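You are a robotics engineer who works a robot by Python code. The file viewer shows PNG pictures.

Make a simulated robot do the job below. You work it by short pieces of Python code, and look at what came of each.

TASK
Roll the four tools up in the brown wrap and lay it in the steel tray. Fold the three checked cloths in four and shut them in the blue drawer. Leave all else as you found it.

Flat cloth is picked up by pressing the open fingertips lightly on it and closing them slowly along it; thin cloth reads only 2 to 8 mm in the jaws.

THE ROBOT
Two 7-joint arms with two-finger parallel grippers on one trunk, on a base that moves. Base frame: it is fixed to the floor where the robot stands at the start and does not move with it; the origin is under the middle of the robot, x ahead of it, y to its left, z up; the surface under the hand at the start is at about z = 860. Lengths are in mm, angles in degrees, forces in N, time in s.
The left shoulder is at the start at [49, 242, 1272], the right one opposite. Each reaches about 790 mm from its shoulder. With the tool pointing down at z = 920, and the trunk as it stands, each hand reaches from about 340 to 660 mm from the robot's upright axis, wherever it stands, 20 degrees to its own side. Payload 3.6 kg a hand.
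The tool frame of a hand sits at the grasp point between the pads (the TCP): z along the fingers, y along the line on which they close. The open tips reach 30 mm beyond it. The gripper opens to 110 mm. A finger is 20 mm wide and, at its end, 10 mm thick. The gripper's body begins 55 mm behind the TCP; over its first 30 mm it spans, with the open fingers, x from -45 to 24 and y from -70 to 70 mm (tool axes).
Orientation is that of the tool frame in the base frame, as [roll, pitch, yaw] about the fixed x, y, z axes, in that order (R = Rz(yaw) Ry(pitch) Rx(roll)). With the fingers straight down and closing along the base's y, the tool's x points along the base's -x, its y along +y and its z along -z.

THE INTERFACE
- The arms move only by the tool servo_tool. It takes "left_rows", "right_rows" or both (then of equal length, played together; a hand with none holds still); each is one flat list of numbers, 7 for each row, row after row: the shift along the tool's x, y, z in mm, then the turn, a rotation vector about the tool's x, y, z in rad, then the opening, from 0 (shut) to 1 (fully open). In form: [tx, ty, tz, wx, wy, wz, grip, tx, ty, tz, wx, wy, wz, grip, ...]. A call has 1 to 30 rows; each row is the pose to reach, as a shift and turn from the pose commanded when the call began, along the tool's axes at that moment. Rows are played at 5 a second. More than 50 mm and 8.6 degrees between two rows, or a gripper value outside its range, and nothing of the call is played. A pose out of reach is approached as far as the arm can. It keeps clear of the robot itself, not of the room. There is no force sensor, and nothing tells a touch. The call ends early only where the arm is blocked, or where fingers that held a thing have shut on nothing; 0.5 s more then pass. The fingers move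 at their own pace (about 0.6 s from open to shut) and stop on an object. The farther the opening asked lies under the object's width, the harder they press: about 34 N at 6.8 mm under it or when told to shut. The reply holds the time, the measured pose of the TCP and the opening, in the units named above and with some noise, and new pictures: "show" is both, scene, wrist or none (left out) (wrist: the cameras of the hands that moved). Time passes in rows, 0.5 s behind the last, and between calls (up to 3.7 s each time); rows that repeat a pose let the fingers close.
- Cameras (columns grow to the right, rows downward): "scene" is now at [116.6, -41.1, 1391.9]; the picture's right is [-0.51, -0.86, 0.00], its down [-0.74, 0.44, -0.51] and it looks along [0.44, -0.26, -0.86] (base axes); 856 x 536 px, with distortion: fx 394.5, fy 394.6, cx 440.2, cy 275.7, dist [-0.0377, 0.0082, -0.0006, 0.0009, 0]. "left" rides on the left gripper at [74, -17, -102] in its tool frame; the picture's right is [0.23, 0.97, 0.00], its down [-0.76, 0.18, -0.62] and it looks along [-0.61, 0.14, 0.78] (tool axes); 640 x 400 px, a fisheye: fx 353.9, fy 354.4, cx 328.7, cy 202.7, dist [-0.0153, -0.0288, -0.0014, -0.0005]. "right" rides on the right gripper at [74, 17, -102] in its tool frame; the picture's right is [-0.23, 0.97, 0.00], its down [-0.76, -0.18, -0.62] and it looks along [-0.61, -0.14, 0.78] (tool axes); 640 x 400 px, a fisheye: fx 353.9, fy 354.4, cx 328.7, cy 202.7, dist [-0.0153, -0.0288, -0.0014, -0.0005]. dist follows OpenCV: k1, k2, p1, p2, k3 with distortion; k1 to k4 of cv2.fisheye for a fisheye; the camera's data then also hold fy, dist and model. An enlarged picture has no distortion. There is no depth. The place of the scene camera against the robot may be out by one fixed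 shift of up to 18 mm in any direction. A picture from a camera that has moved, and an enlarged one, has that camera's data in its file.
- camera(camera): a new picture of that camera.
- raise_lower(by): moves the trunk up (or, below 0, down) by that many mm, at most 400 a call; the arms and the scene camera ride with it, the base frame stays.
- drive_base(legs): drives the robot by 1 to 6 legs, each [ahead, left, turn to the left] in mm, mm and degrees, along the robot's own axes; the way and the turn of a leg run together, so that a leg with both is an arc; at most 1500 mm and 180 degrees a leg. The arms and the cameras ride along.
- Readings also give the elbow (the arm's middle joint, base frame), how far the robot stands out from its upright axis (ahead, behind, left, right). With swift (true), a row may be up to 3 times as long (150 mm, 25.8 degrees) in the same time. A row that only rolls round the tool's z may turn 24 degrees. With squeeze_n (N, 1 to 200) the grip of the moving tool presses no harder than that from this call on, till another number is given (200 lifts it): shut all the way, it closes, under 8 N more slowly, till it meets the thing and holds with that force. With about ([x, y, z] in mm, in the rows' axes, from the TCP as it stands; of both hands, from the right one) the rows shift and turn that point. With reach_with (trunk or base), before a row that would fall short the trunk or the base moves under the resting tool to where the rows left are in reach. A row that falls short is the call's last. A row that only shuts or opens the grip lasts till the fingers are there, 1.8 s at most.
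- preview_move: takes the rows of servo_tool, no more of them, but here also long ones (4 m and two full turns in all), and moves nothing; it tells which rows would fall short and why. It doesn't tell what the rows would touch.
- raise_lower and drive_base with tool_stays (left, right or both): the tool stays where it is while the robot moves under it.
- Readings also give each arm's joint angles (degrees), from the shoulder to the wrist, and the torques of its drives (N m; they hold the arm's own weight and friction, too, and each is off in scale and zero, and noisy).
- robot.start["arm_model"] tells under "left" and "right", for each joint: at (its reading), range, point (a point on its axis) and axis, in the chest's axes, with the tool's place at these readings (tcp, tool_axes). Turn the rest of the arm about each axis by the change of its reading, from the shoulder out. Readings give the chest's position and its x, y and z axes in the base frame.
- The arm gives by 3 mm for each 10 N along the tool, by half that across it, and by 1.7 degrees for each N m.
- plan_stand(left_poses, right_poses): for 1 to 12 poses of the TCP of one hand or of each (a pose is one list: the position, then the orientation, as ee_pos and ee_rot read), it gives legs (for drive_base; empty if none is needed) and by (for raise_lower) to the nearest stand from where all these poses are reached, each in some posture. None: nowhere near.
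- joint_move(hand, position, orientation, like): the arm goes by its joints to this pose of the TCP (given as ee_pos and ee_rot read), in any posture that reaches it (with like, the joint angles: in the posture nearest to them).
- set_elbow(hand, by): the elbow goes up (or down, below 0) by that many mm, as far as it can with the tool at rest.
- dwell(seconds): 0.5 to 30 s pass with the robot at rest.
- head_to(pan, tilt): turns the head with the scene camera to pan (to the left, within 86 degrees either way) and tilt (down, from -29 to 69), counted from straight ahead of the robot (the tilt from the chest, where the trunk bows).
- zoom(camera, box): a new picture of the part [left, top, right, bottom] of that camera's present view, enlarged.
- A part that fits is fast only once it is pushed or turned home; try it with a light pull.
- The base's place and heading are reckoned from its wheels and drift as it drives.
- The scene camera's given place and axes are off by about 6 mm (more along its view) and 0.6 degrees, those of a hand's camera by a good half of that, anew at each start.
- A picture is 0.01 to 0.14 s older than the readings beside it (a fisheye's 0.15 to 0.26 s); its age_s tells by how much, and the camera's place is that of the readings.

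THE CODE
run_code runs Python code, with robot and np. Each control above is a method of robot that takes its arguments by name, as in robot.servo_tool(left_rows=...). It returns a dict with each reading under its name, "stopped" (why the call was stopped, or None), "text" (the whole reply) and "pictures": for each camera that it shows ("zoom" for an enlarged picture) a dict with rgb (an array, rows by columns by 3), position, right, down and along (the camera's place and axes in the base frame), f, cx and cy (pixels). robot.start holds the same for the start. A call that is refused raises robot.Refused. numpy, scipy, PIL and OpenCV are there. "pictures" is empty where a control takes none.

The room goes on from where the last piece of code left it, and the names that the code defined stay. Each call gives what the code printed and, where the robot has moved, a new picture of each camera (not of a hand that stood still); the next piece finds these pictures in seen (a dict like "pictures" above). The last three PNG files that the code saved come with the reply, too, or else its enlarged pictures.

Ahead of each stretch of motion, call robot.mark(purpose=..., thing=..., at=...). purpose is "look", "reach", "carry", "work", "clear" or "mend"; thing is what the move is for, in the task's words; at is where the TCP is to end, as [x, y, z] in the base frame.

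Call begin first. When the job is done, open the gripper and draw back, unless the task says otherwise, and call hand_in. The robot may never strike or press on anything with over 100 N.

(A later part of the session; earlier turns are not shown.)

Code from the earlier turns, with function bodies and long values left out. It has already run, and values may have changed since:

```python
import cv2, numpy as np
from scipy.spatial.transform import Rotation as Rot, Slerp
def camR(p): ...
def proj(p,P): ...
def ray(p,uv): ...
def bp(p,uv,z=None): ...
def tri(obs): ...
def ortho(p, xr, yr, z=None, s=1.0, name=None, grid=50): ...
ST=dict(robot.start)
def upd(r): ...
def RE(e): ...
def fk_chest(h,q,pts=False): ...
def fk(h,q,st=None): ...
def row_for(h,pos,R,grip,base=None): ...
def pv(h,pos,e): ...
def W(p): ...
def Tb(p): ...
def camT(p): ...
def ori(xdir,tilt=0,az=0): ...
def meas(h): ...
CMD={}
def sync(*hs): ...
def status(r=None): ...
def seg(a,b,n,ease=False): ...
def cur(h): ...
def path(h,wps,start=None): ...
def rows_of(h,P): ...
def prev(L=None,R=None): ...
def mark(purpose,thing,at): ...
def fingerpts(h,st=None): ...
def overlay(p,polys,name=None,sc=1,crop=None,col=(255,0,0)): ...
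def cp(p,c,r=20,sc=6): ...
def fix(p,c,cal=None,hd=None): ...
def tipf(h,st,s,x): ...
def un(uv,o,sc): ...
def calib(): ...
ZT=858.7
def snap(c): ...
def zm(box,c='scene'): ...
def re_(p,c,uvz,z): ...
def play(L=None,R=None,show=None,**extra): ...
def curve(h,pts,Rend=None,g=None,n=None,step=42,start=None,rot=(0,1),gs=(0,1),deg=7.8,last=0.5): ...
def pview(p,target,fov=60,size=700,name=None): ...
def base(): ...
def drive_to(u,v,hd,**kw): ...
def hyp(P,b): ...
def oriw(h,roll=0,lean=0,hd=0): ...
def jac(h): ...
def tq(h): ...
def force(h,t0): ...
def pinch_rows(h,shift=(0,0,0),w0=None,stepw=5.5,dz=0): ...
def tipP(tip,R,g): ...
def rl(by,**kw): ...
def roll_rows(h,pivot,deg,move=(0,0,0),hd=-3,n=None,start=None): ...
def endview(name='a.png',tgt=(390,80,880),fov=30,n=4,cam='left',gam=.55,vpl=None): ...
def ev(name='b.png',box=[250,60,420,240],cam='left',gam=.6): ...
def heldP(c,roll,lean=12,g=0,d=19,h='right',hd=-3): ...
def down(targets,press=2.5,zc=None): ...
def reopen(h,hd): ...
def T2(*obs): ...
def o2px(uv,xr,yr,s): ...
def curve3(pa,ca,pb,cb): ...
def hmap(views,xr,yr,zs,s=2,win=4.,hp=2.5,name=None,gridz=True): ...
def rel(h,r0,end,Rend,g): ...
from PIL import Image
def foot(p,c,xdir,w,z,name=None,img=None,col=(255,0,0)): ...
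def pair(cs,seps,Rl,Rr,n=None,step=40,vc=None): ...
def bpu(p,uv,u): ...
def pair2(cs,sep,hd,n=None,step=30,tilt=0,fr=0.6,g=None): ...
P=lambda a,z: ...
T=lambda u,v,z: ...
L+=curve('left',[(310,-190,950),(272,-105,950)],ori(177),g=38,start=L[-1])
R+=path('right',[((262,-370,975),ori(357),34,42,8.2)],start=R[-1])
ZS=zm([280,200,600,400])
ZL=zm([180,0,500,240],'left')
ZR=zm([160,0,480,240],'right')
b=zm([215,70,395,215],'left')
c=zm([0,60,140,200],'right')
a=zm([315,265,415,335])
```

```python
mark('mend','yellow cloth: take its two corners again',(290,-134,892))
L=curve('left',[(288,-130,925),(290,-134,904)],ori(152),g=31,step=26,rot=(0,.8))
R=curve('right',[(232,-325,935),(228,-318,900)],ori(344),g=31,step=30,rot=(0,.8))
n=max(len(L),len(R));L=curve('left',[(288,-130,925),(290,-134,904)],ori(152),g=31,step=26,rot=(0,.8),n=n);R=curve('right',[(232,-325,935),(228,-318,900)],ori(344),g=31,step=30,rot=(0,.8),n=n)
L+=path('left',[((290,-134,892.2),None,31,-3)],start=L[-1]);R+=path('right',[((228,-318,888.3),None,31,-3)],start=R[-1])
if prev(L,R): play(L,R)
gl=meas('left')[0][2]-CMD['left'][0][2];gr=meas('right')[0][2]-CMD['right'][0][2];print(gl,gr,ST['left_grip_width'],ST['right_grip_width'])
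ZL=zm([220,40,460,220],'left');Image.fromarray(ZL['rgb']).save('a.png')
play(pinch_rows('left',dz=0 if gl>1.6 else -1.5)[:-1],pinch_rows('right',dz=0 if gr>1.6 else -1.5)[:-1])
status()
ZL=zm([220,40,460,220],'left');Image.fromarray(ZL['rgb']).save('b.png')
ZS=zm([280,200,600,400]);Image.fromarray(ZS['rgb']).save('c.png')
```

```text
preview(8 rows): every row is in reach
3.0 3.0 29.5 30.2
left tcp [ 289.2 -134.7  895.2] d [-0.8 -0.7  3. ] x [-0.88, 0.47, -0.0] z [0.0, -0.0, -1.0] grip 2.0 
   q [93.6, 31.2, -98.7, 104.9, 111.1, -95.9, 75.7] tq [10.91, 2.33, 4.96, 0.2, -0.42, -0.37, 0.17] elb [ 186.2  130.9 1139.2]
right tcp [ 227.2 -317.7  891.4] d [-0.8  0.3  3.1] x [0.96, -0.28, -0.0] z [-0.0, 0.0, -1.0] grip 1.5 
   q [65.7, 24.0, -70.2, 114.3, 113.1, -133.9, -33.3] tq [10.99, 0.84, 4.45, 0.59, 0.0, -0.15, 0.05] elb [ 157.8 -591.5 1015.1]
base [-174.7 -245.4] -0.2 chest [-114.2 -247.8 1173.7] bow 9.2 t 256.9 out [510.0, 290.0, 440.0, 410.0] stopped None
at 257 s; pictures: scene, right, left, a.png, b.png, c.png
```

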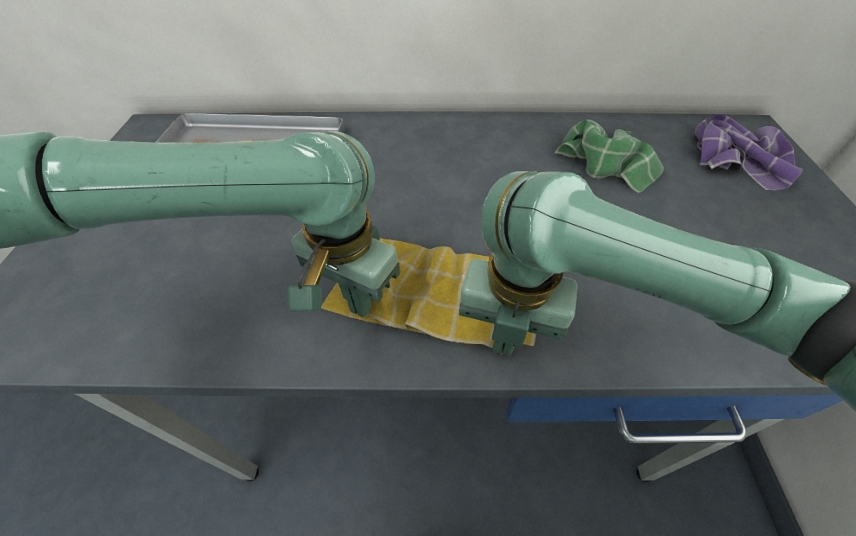

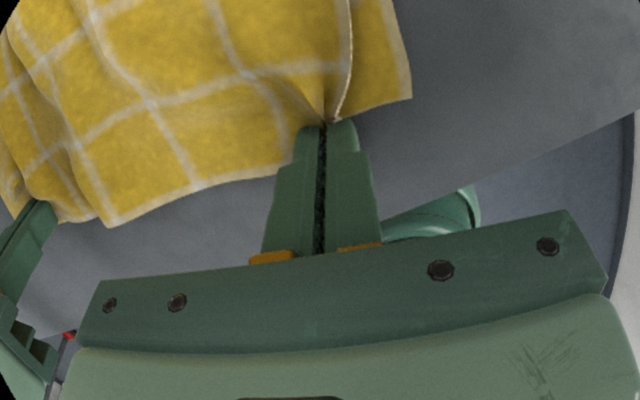

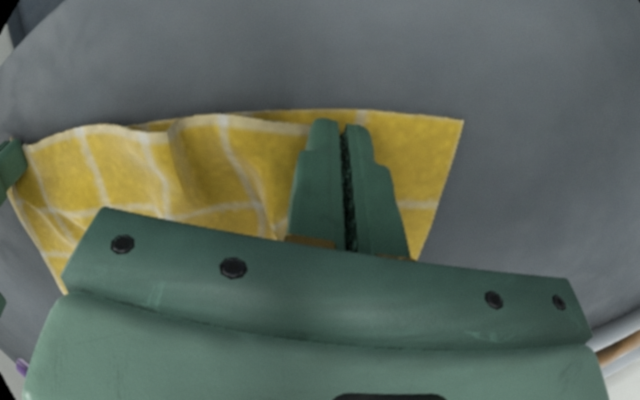

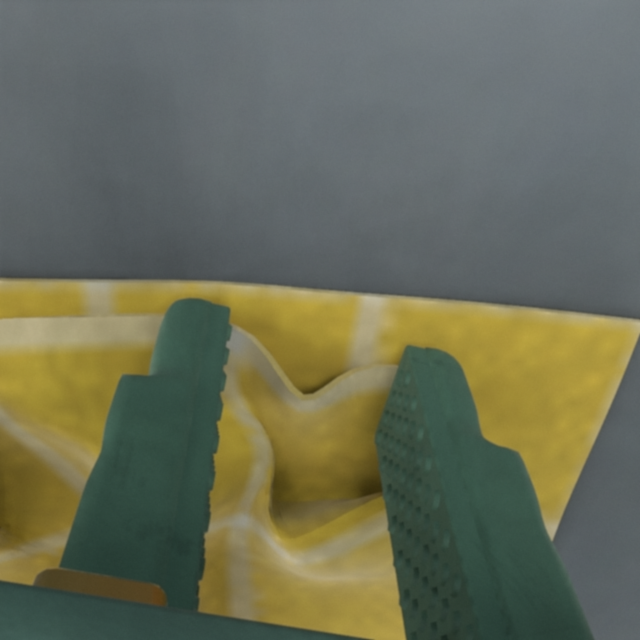

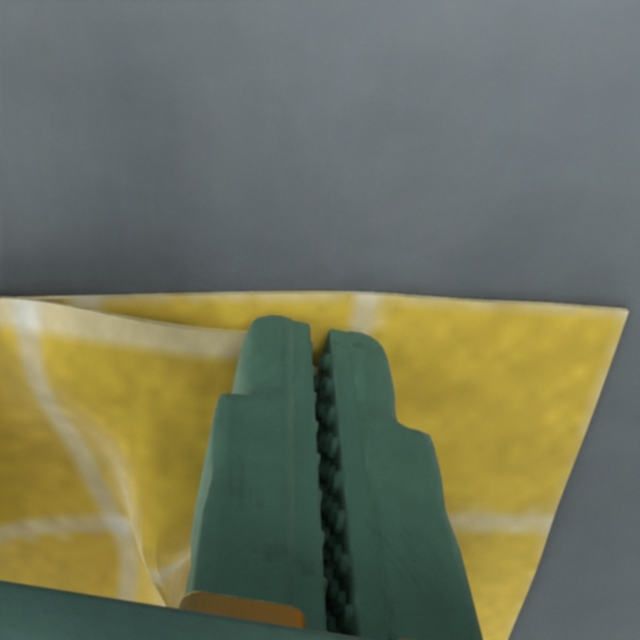

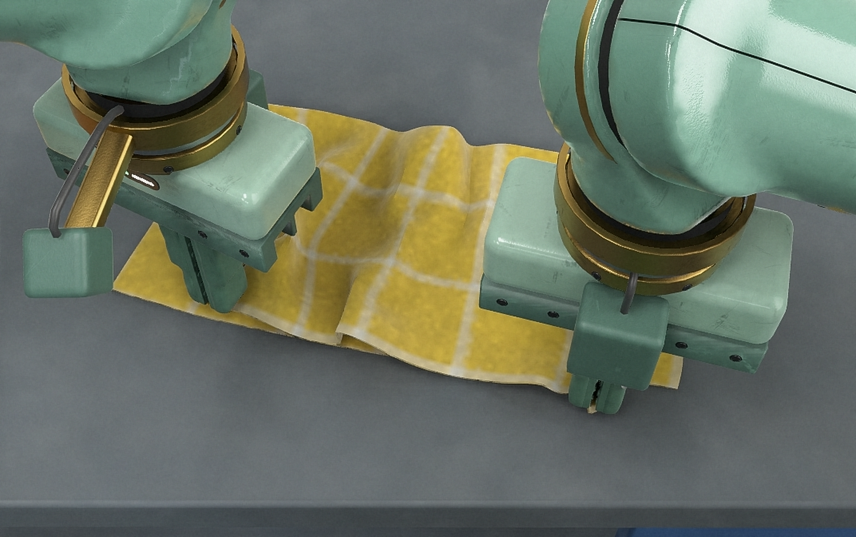

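```python
def xhead(R): x=R.apply([1,0,0]);return np.degrees(np.arctan2(x[1],x[0]))
def wrap(a): return (a+180)%360-180
def bar(cs,sep,hd,off,tilt=0,n=None,step=30,rot=(0,1),tl=(0,1),sp=(0,.5),last=0.5):
    "both hands as a bar; hd: heading of the bar (0: along v); off: x heading of each hand against hd; tilt: tips toward +u"
    pl,R0l,gl=cur('left');pr,R0r,gr=cur('right');c0=(pl+pr)/2;d0=pl-pr
    h0=-np.degrees(np.arctan2(d0[0],d0[1]));z0=R0l.apply([0,0,1]);t0=np.degrees(np.arcsin(z0[0]))
    Rt=lambda t:Rot.from_euler('y',-t,degrees=True)
    x0=[xhead(Rt(-t0)*R) for R in(R0l,R0r)];dx=[(hd-h0)+wrap(o+h0-x) for o,x in zip(off,x0)]
    need=int(np.ceil(max(abs(dx[0]),abs(dx[1]),abs(hd-h0))/6.3/(rot[1]-rot[0])))
    C=curve('left',cs,start=(c0,R0l,0),step=step,n=max(n or 0,need),last=last);N=len(C);Lq=[];Rq=[]
    cl=lambda t,r:float(np.clip((t-r[0])/(r[1]-r[0]),0,1))
    for i,(c,_,_) in enumerate(C):
        t=(i+1)/N;f=cl(t,rot);a=-np.radians(h0+(hd-h0)*f);dz=d0[2]*(1-cl(t,(0,.25)))
        s3=np.linalg.norm(d0)+(sep-np.linalg.norm(d0))*cl(t,sp);s=np.sqrt(s3**2-dz**2);d=np.array([s*np.sin(a),s*np.cos(a),dz])
        T_=Rt(t0+(tilt-t0)*cl(t,tl))
        Lq.append((c+d/2,T_*ori(x0[0]+dx[0]*f),gl));Rq.append((c-d/2,T_*ori(x0[1]+dx[1]*f),gr))
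    return Lq,Rq
L,R=bar([(275,-215,990),(300,-170,1130),(295,-110,1205)],210,-90,(180,0),tilt=16,step=30,rot=(.25,1),tl=(.3,1))
ok=prev(L,R)
print(len(L),L[-1][0],R[-1][0])
```

```text
preview(16 rows): every row is in reach
16 [ 400. -110. 1205.] [ 190. -110. 1205.]
at 257 s; pictures: scene
```

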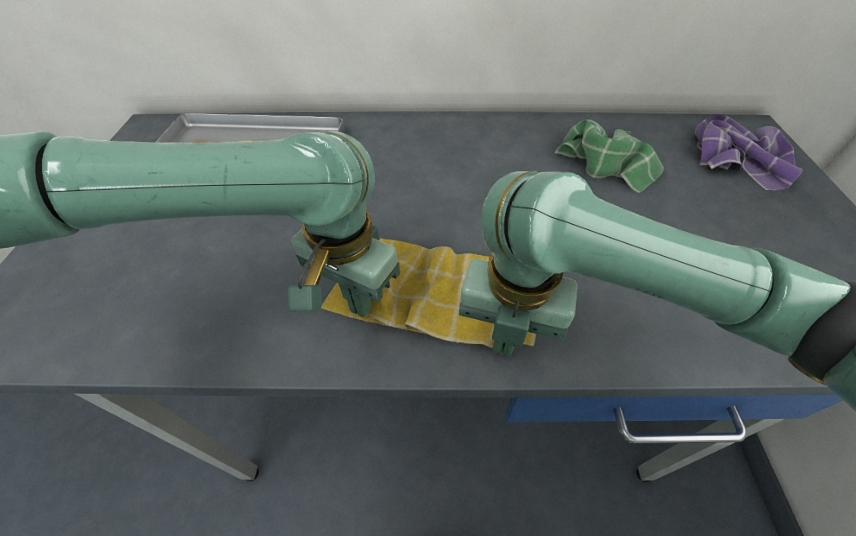

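```python
L2=[];R2=[]
for (v,z,t) in [(-170,1150,12),(-250,1070,6),(-330,970,0),(-250,1000,0),(-127,905,0)]:
    T_=Rot.from_euler('y',-t,degrees=True)
    L2.append((np.array([394.,v,z]),T_*ori(90),0));R2.append((np.array([184.,v,z]),T_*ori(270),0))
ok2=prev(L+L2,R+R2)
if ok2:
    mark('work','yellow cloth: lift and turn it',(295,-110,1205))
    play(L,R)
    status()
    p=snap('scene')
```

```text
preview(21 rows): every row is in reach
left tcp [ 399.2 -110.6 1205.6] d [-0.8 -0.6  0.6] x [-0.0, 1.0, 0.0] z [0.28, 0.0, -0.96] grip 1.8 
   q [117.5, 24.6, -77.0, 78.4, 137.0, -131.2, 11.9] tq [14.3, 1.94, 6.39, -1.17, -0.64, -0.09, 0.17] elb [ 185.    98.2 1269.9]
right tcp [ 188.9 -109.5 1205.2] d [-1.1  0.5  0.2] x [-0.0, -1.0, 0.0] z [0.27, -0.0, -0.96] grip 1.5 
   q [136.0, -12.0, -83.3, 80.7, 149.3, -117.2, 44.2] tq [10.36, 7.03, 6.01, -4.32, -0.24, -0.13, 0.12] elb [ 143.4 -396.8 1353. ]
base [-174.7 -245.4] -0.2 chest [-112.9 -247.6 1173.8] bow 9.2 t 260.6 out [610.0, 290.0, 420.0, 300.0] stopped None
at 261 s; pictures: scene, right, left
```

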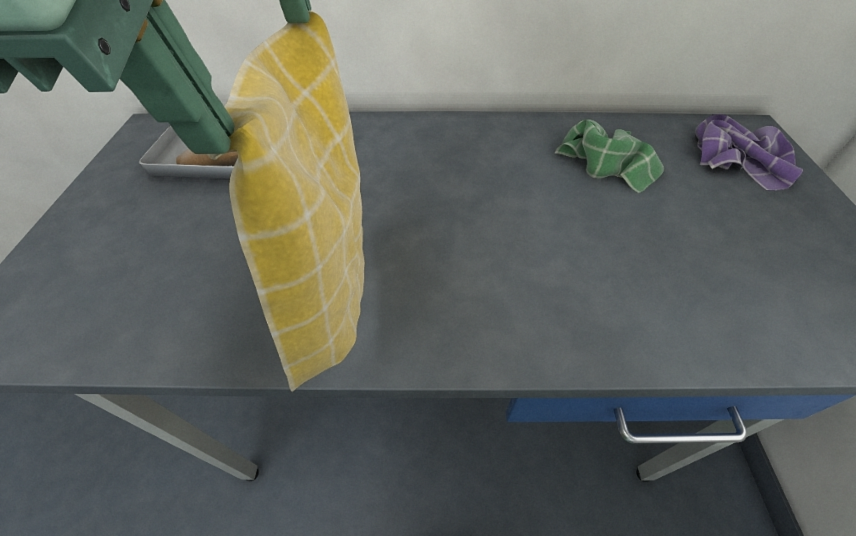

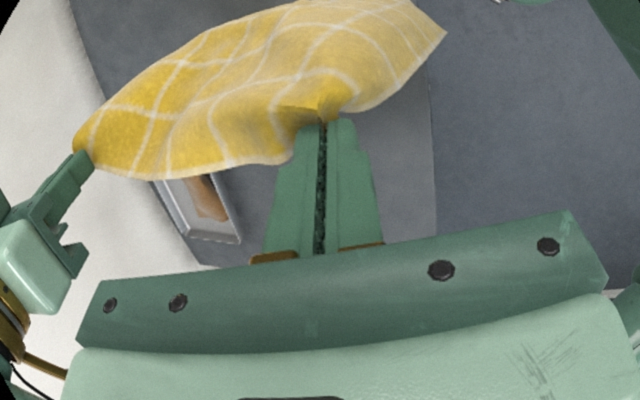

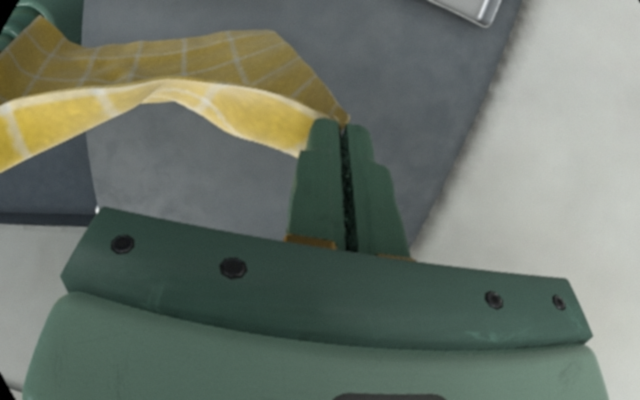

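```python
PS=snap('scene');PL=snap('left');PR=snap('right')
Image.fromarray(np.vstack([PL['rgb'],PR['rgb']])).save('a.png')
print(T2((PS,(293,390)),(PL,(38,15)),(PR,(446,33))),T2((PS,(293,390)),(PL,(38,15))))
print([bp(PL,(274,31),zz).round(0) for zz in (880,900,920)])
```

```text
([143.8, -93.2, 934.8], np.float64(2.6)) ([144.7, -92.2, 935.5], np.float64(1.9))
[array([ 424., -129.,  880.]), array([ 420., -125.,  900.]), array([ 417., -120.,  920.])]
at 263 s; pictures: a.png
```

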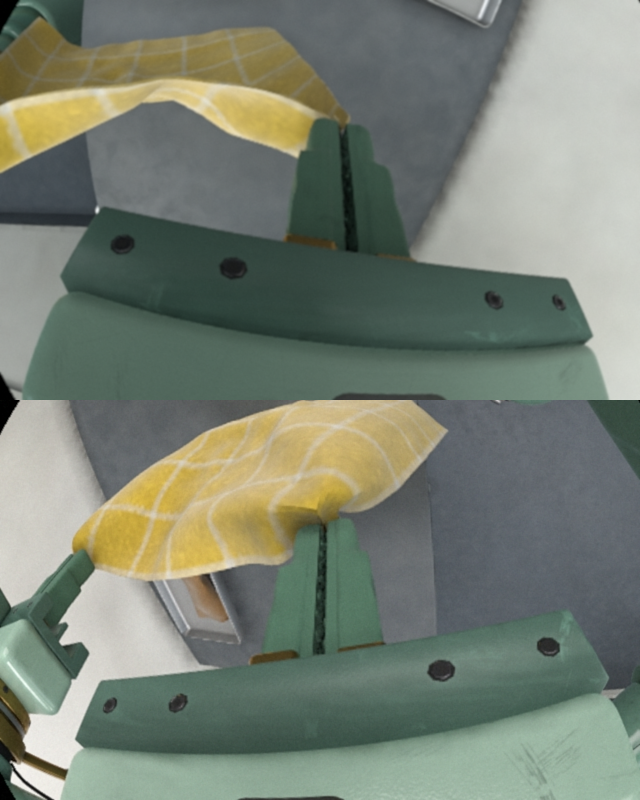

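```python
mark('work','yellow cloth: spread it on the table',(296,-350,948))
L,R=bar([(292,-118,1150),(295,-205,1065),(296,-290,990),(296,-352,948)],212,-90,(180,0),tilt=0,step=30,tl=(0,.7))
if prev(L,R): play(L,R)
status()
ZS=zm([270,170,610,440]);Image.fromarray(ZS['rgb']).save('a.png')
o=ortho(ZS,(120,480),(-420,-60),z=ZT+2,s=2,name='b.png')
```

```text
preview(13 rows): left hand would fall short: row 13 (row 13: joint 2 at its end (1 is at the shoulder); short by 7.0 mm and 0.0 degrees; no clear posture reaches the last pose from here; it does with the base 100.0 mm ahead and 0.0 to the left; it does with the tool turned by [-8.0, -13.0, 0.0] degrees about the base axes)
left tcp [ 399.2 -110.6 1205.6] d [-0.8 -0.6  0.6] x [-0.0, 1.0, 0.0] z [0.28, 0.0, -0.96] grip 1.8 
   q [117.5, 24.6, -77.0, 78.4, 137.0, -131.2, 11.9] tq [14.3, 1.94, 6.39, -1.17, -0.64, -0.09, 0.17] elb [ 185.    98.2 1269.9]
right tcp [ 188.9 -109.5 1205.2] d [-1.1  0.5  0.2] x [-0.0, -1.0, 0.0] z [0.27, -0.0, -0.96] grip 1.5 
   q [136.0, -12.0, -83.3, 80.7, 149.3, -117.2, 44.2] tq [10.36, 7.03, 6.01, -4.32, -0.24, -0.13, 0.12] elb [ 143.4 -396.8 1353. ]
base [-174.7 -245.4] -0.2 chest [-112.9 -247.6 1173.8] bow 9.2 t 260.6 out [610.0, 290.0, 420.0, 300.0] stopped None
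at 263 s; pictures: scene, a.png, b.png
```

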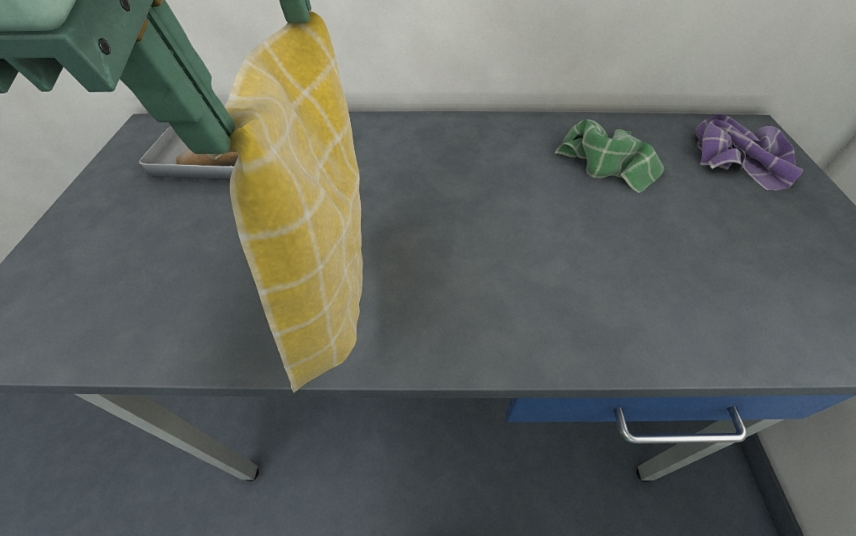

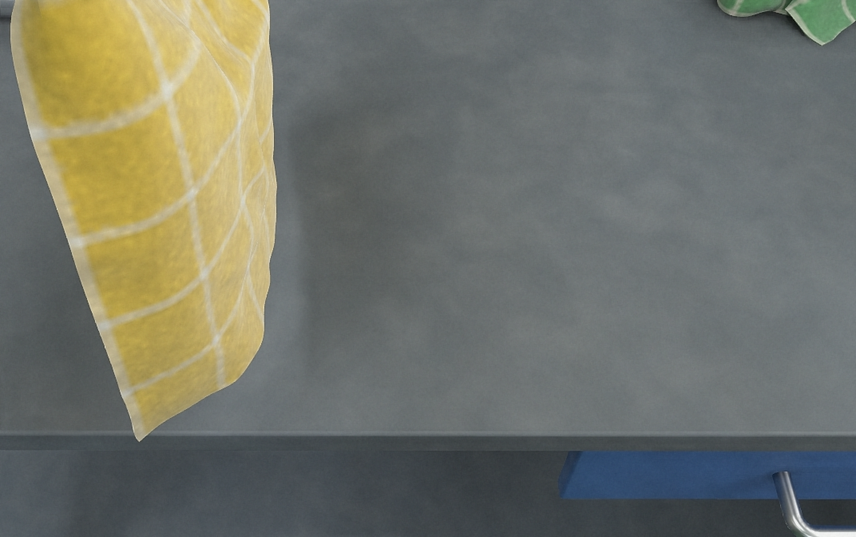

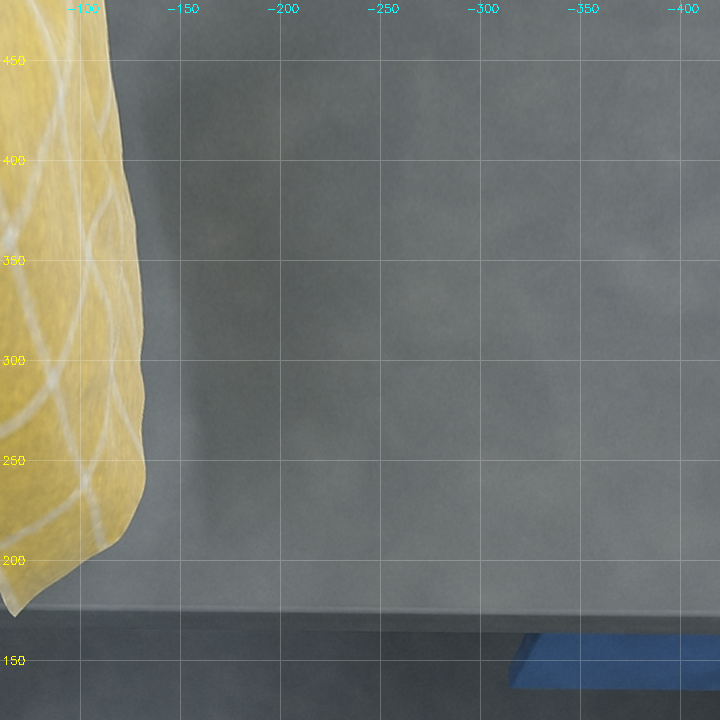

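```python
mark('work','yellow cloth: spread it on the table',(296,-328,948))
L,R=bar([(292,-95,1175),(292,-100,1148),(295,-183,1065),(296,-268,990),(296,-328,948)],212,-90,(180,0),tilt=0,step=30,tl=(0,.7))
if prev(L,R):
    play(L,R)
    status()
    ZS=zm([250,170,590,440]);Image.fromarray(ZS['rgb']).save('a.png')
    o=ortho(ZS,(120,480),(-400,-40),z=ZT+2,s=2,name='b.png')
```

```text
preview(13 rows): every row is in reach
left tcp [ 401.5 -327.8  947.9] d [-0.5  0.2 -0.1] x [-0.0, 1.0, 0.0] z [-0.0, 0.0, -1.0] grip 1.8 
   q [91.8, -17.6, -79.6, 32.7, 111.6, -110.9, -4.3] tq [16.04, 0.1, 4.19, 1.01, -0.36, -0.15, 0.18] elb [ 192.4 -127.4 1141.1]
right tcp [ 188.9 -328.2  948.2] d [-1.1 -0.2  0.2] x [-0.0, -1.0, 0.0] z [0.0, -0.0, -1.0] grip 1.5 
   q [99.2, 29.1, -97.1, 125.5, 117.4, -101.7, 38.3] tq [13.3, 1.01, 6.17, -1.01, 0.13, -0.11, 0.06] elb [ 191.8 -616.4 1169. ]
base [-174.7 -245.3] -0.2 chest [-113.8 -247.  1175.4] bow 9.1 t 265.8 out [630.0, 290.0, 310.0, 430.0] stopped None
at 266 s; pictures: scene, right, left, a.png, b.png
```

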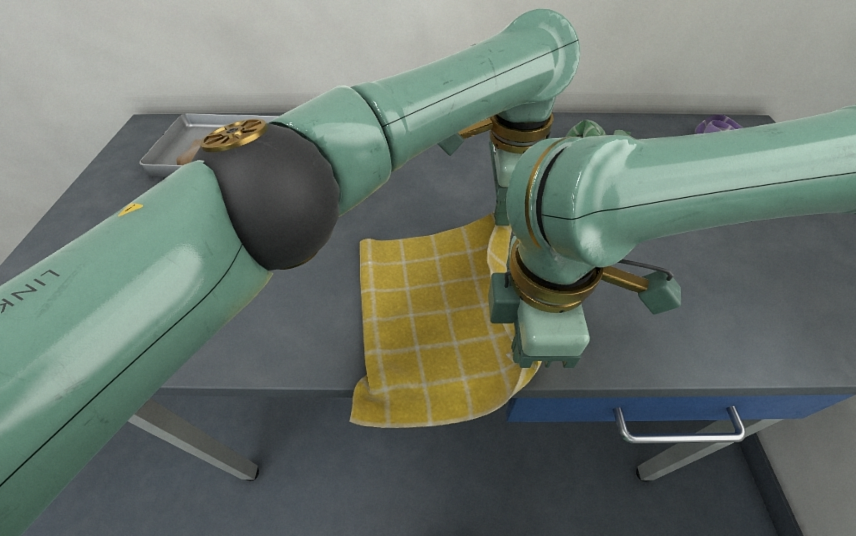

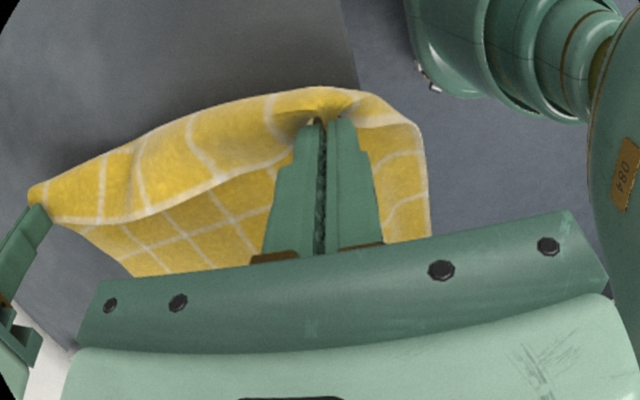

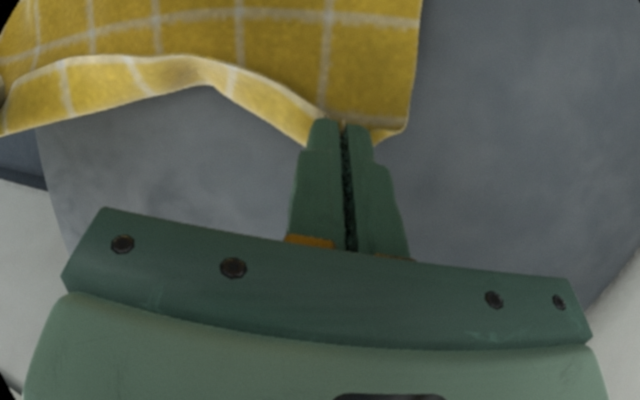

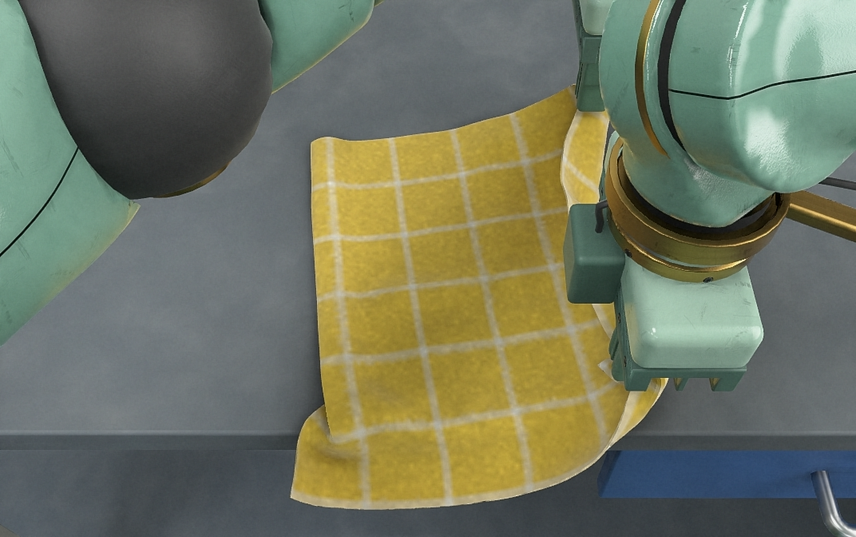

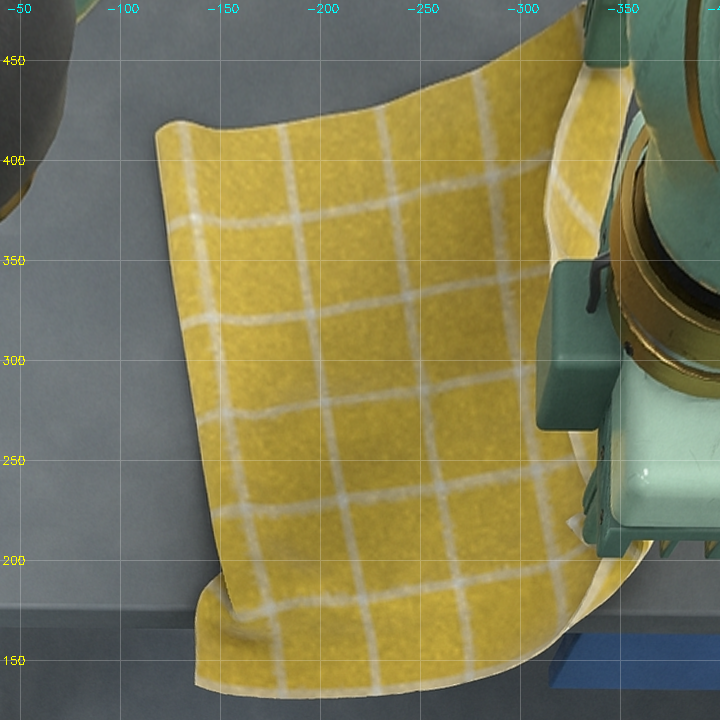

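```python
mark('mend','yellow cloth: drag the tuck out',(312,-428,948))
b_=base();drive_to(b_[0]+18,b_[1]-100,0)
status()
ZS=zm([250,170,590,440]);Image.fromarray(ZS['rgb']).save('a.png')
o=ortho(ZS,(120,480),(-500,-140),z=ZT+2,s=2,name='b.png')
```

```text
left tcp [ 420.3 -425.4  948.4] d [0. 0. 0.] x [-0.01, 1.0, 0.0] z [-0.0, 0.0, -1.0] grip 1.8 
   q [91.9, -17.4, -79.6, 33.1, 111.7, -111.0, -4.0] tq [15.36, 0.76, 3.9, 1.6, -0.31, -0.12, 0.25] elb [ 210.9 -225.1 1141. ]
right tcp [ 208.  -426.7  948.2] d [0. 0. 0.] x [-0.0, -1.0, 0.0] z [0.0, -0.0, -1.0] grip 1.5 
   q [99.2, 29.1, -97.1, 125.5, 117.5, -101.7, 38.3] tq [13.53, 0.39, 7.2, -0.83, 0.13, -0.08, 0.09] elb [ 212.1 -714.5 1170.1]
base [-153.  -348.3] 0.4 chest [ -95.1 -346.9 1175.3] bow 9.1 t 267.9 out [630.0, 290.0, 310.0, 430.0] stopped None
at 268 s; pictures: scene, right, left, a.png, b.png
```

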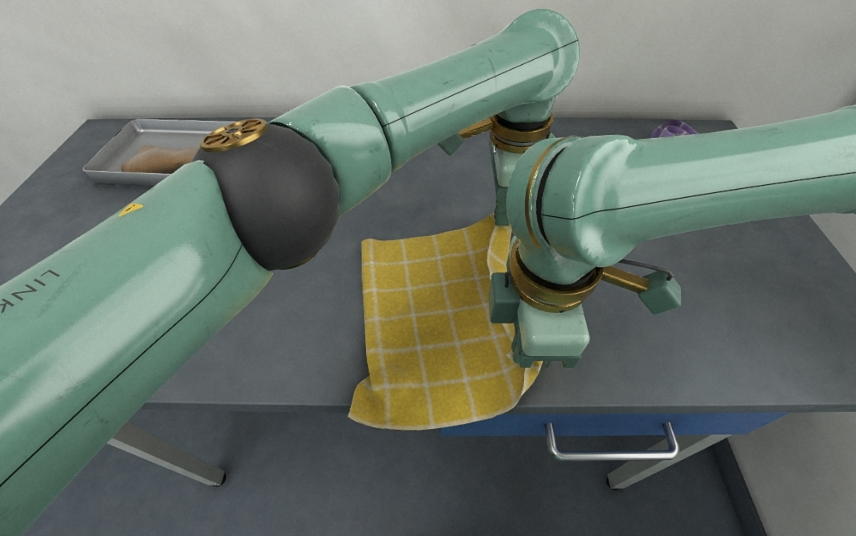

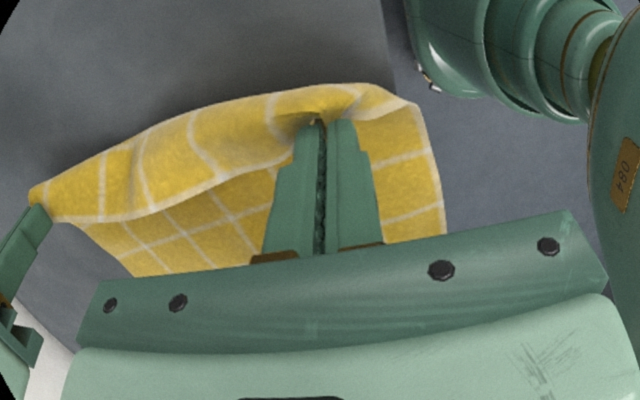

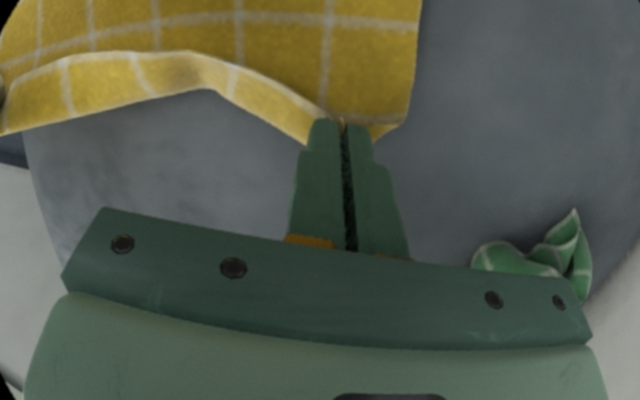

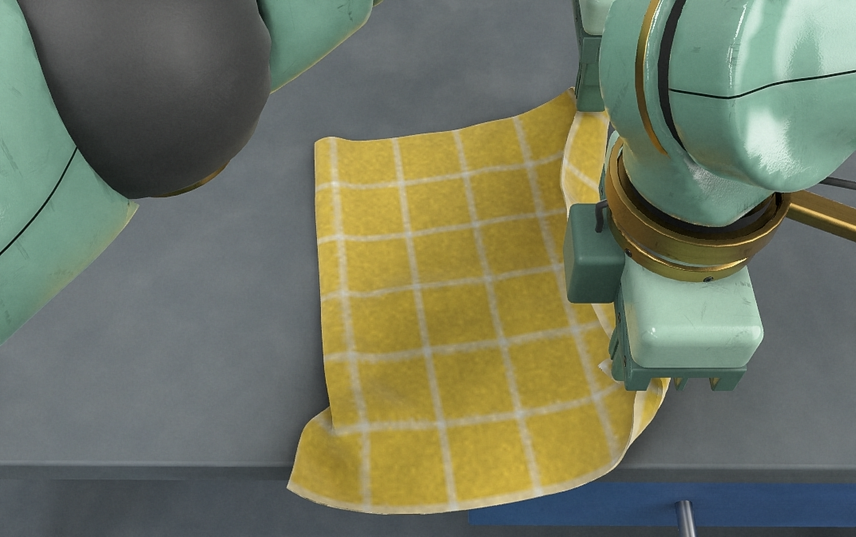

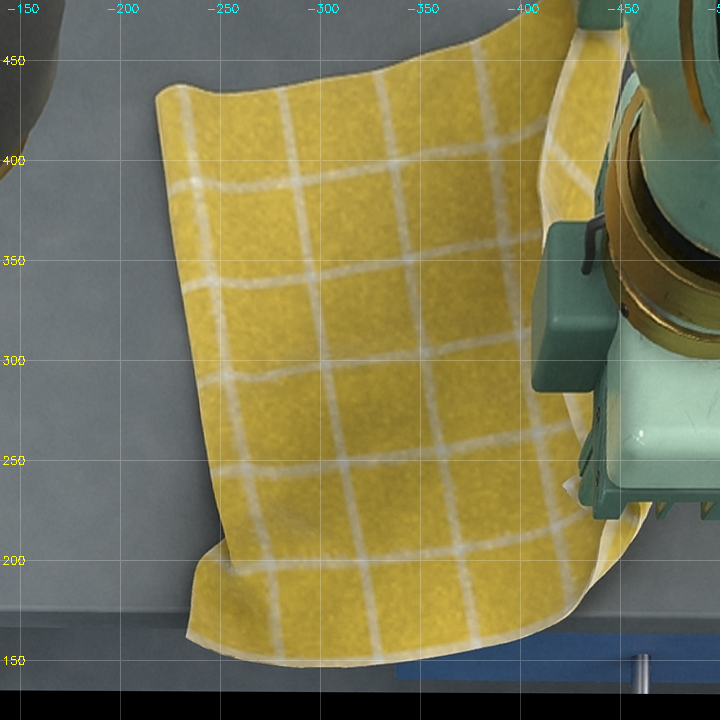

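```python
mark('mend','yellow cloth: lift it to open the tuck',(305,-205,1195))
L,R=bar([(312,-340,1050),(306,-235,1160),(305,-205,1195)],212,-90,(180,0),tilt=14,step=36,tl=(.3,1))
if prev(L,R):
    play(L,R)
    status()
    ZS=zm([230,200,450,440]);Image.fromarray(ZS['rgb']).save('a.png')
    ZL=zm([0,0,360,160],'left');Image.fromarray(ZL['rgb']).save('b.png')
```

```text
preview(10 rows): every row is in reach
left tcp [ 411.1 -205.3 1194.7] d [ 0.1 -0.3 -0.3] x [-0.0, 1.0, 0.0] z [0.24, 0.0, -0.97] grip 1.8 
   q [115.2, 25.4, -75.5, 79.9, 138.7, -133.8, 14.2] tq [15.25, 1.27, 5.93, -1.39, -0.5, -0.23, 0.21] elb [ 203.3    3.9 1261.1]
right tcp [ 199.9 -205.5 1195.1] d [ 0.9 -0.5  0.1] x [0.0, -1.0, 0.0] z [0.24, 0.0, -0.97] grip 1.5 
   q [135.8, -12.3, -84.6, 81.5, 150.1, -114.5, 43.5] tq [10.81, 6.98, 6.42, -4.43, -0.14, -0.1, 0.02] elb [ 162.  -493.4 1353.3]
base [-152.9 -348.1] 0.4 chest [ -94.7 -347.4 1175.2] bow 9.1 t 270.5 out [600.0, 290.0, 420.0, 300.0] stopped None
at 272 s; pictures: scene, right, left, a.png, b.png
```

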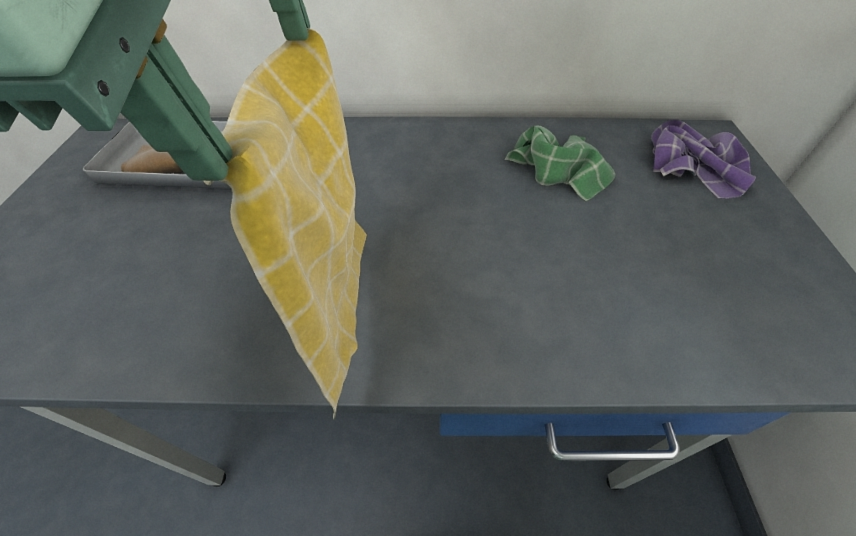

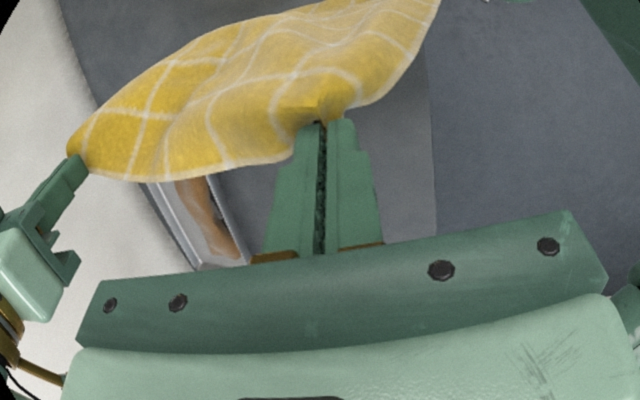

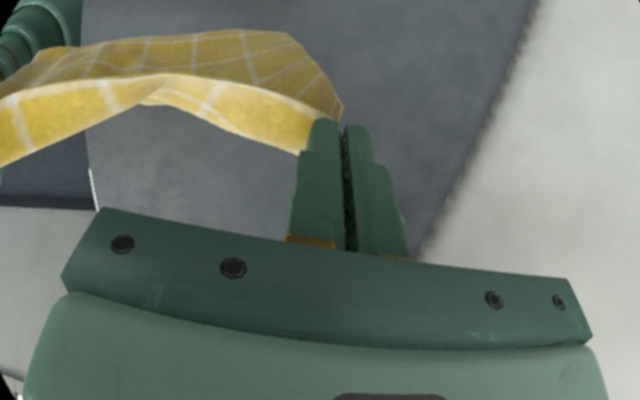

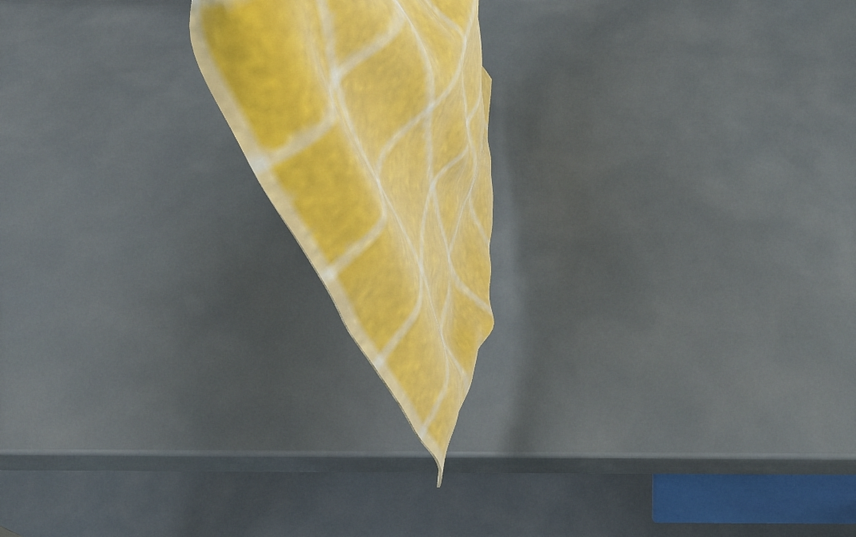

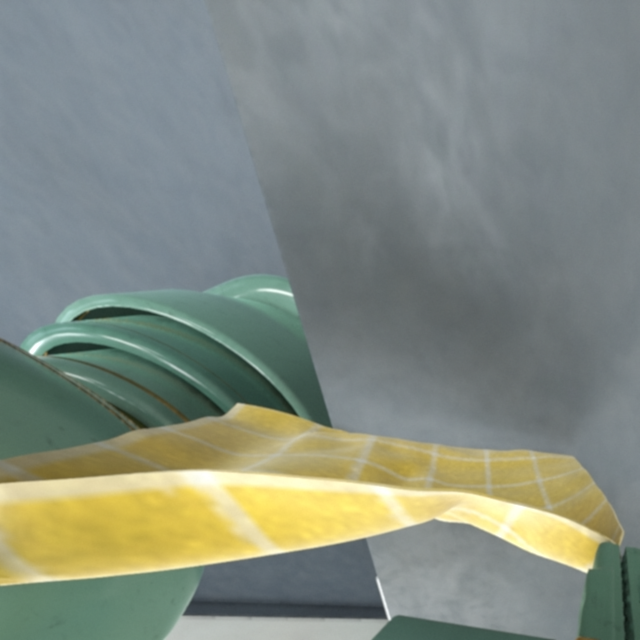

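```python
mark('work','yellow cloth: spread it on the table',(305,-425,975))
L,R=bar([(304,-222,1172),(304,-262,1140),(305,-310,1102),(305,-370,1042),(305,-425,980)],213,-93,(180,0),tilt=0,step=30,tl=(0,.8))
if prev(L,R):
    play(L,R)
    status()
    ZS=zm([250,170,590,440]);Image.fromarray(ZS['rgb']).save('a.png')
    o=ortho(ZS,(120,480),(-500,-140),z=ZT+2,s=2,name='b.png')
```

```text
preview(12 rows): every row is in reach
left tcp [ 410.9 -430.4  979.9] d [-0.4  0.1 -0.1] x [0.05, 1.0, 0.0] z [0.0, 0.0, -1.0] grip 1.8 
   q [95.2, -15.5, -79.1, 39.5, 116.6, -115.8, -0.3] tq [15.89, 0.56, 4.72, 0.69, -0.3, -0.1, 0.11] elb [ 217.6 -215.5 1153.9]
right tcp [ 198.3 -419.2  980.1] d [-0.3  0.3  0.1] x [-0.05, -1.0, -0.0] z [0.0, 0.0, -1.0] grip 1.5 
   q [105.8, 27.7, -96.2, 127.2, 123.8, -101.2, 43.6] tq [13.34, 0.45, 6.47, -1.7, 0.17, -0.07, 0.09] elb [ 213.9 -706.6 1199. ]
base [-153.  -348.1] 0.4 chest [ -94.  -346.5 1172.1] bow 9.3 t 275.9 out [620.0, 290.0, 310.0, 420.0] stopped None
at 276 s; pictures: scene, right, left, a.png, b.png
```

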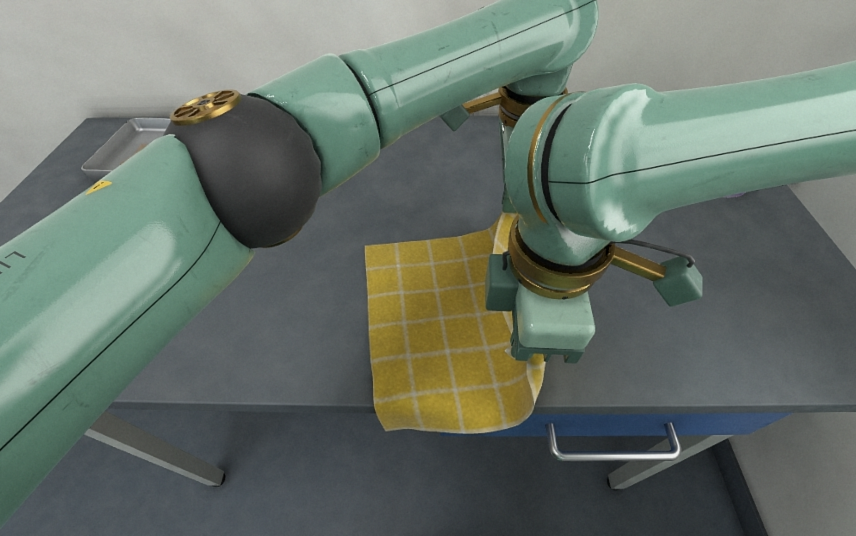

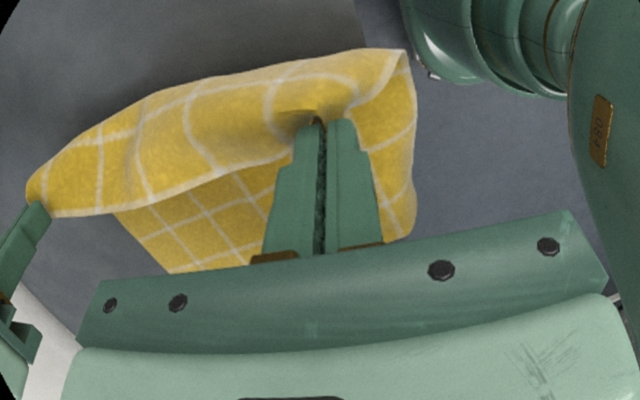

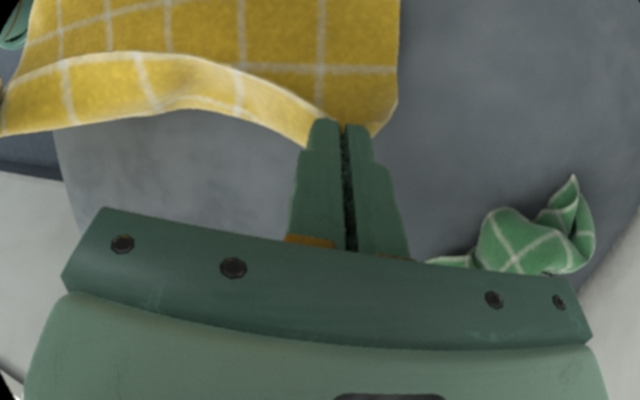

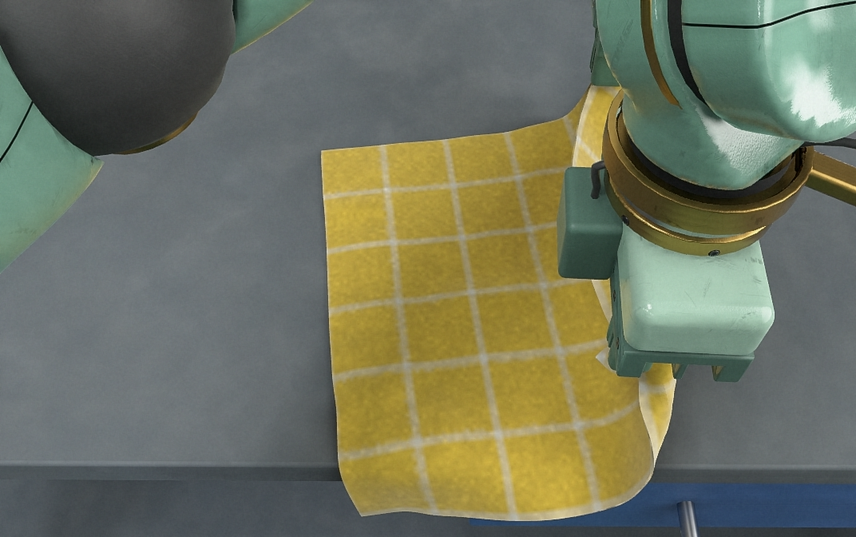

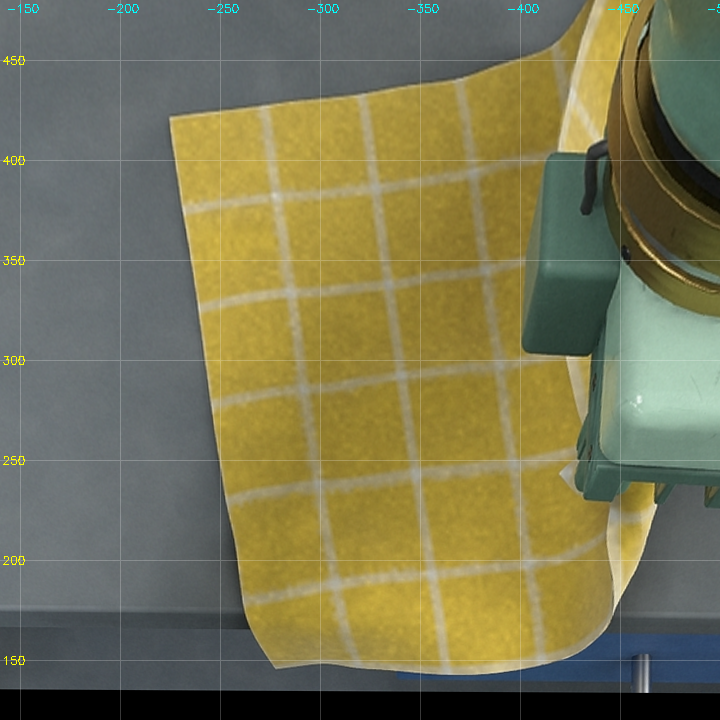

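```python
e2=np.array([0.988,0.151,0]);e1=np.array([0.151,-0.988,0]);c_b=np.array([270.5,-247.9,0])
P=lambda a,z:c_b+e1*a+[0,0,ZT+32+z]
L,R=bar([P(147,98),P(95,88),P(50,60),P(20,34),P(12,26)],212,-81.3,(180,0),step=28,rot=(0,.6))
if prev(L,R):
    mark('work','yellow cloth: first fold',P(6,10))
    play(L,R)
    status()
    ZS=zm([300,200,600,440]);Image.fromarray(ZS['rgb']).save('a.png')
    ZL=zm([100,0,520,240],'left');Image.fromarray(ZL['rgb']).save('b.png')
    ZR=zm([120,0,540,240],'right');Image.fromarray(ZR['rgb']).save('c.png')
```

```text
preview(8 rows): every row is in reach
left tcp [ 376.7 -243.8  916.6] d [-0.4 -0.1 -0.1] x [-0.15, 0.99, -0.0] z [-0.0, -0.0, -1.0] grip 1.8 
   q [85.2, 23.9, -81.5, 86.4, 113.8, -112.0, 16.6] tq [15.2, 0.96, 6.07, 0.57, -0.14, -0.22, 0.25] elb [ 212.5   -4.5 1103.9]
right tcp [ 167.3 -275.3  916.6] d [-0.2  0.5 -0.1] x [0.15, -0.99, -0.0] z [-0.0, -0.0, -1.0] grip 1.5 
   q [95.9, -1.0, -99.3, 107.8, 114.4, -98.9, 41.3] tq [12.52, 0.29, 7.51, -0.11, -0.09, 0.04, 0.1] elb [ 235.5 -553.3 1149. ]
base [-152.9 -348.1] 0.4 chest [ -94.6 -346.7 1174. ] bow 9.2 t 278.0 out [590.0, 290.0, 410.0, 300.0] stopped None
at 278 s; pictures: scene, right, left, a.png, b.png, c.png
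```

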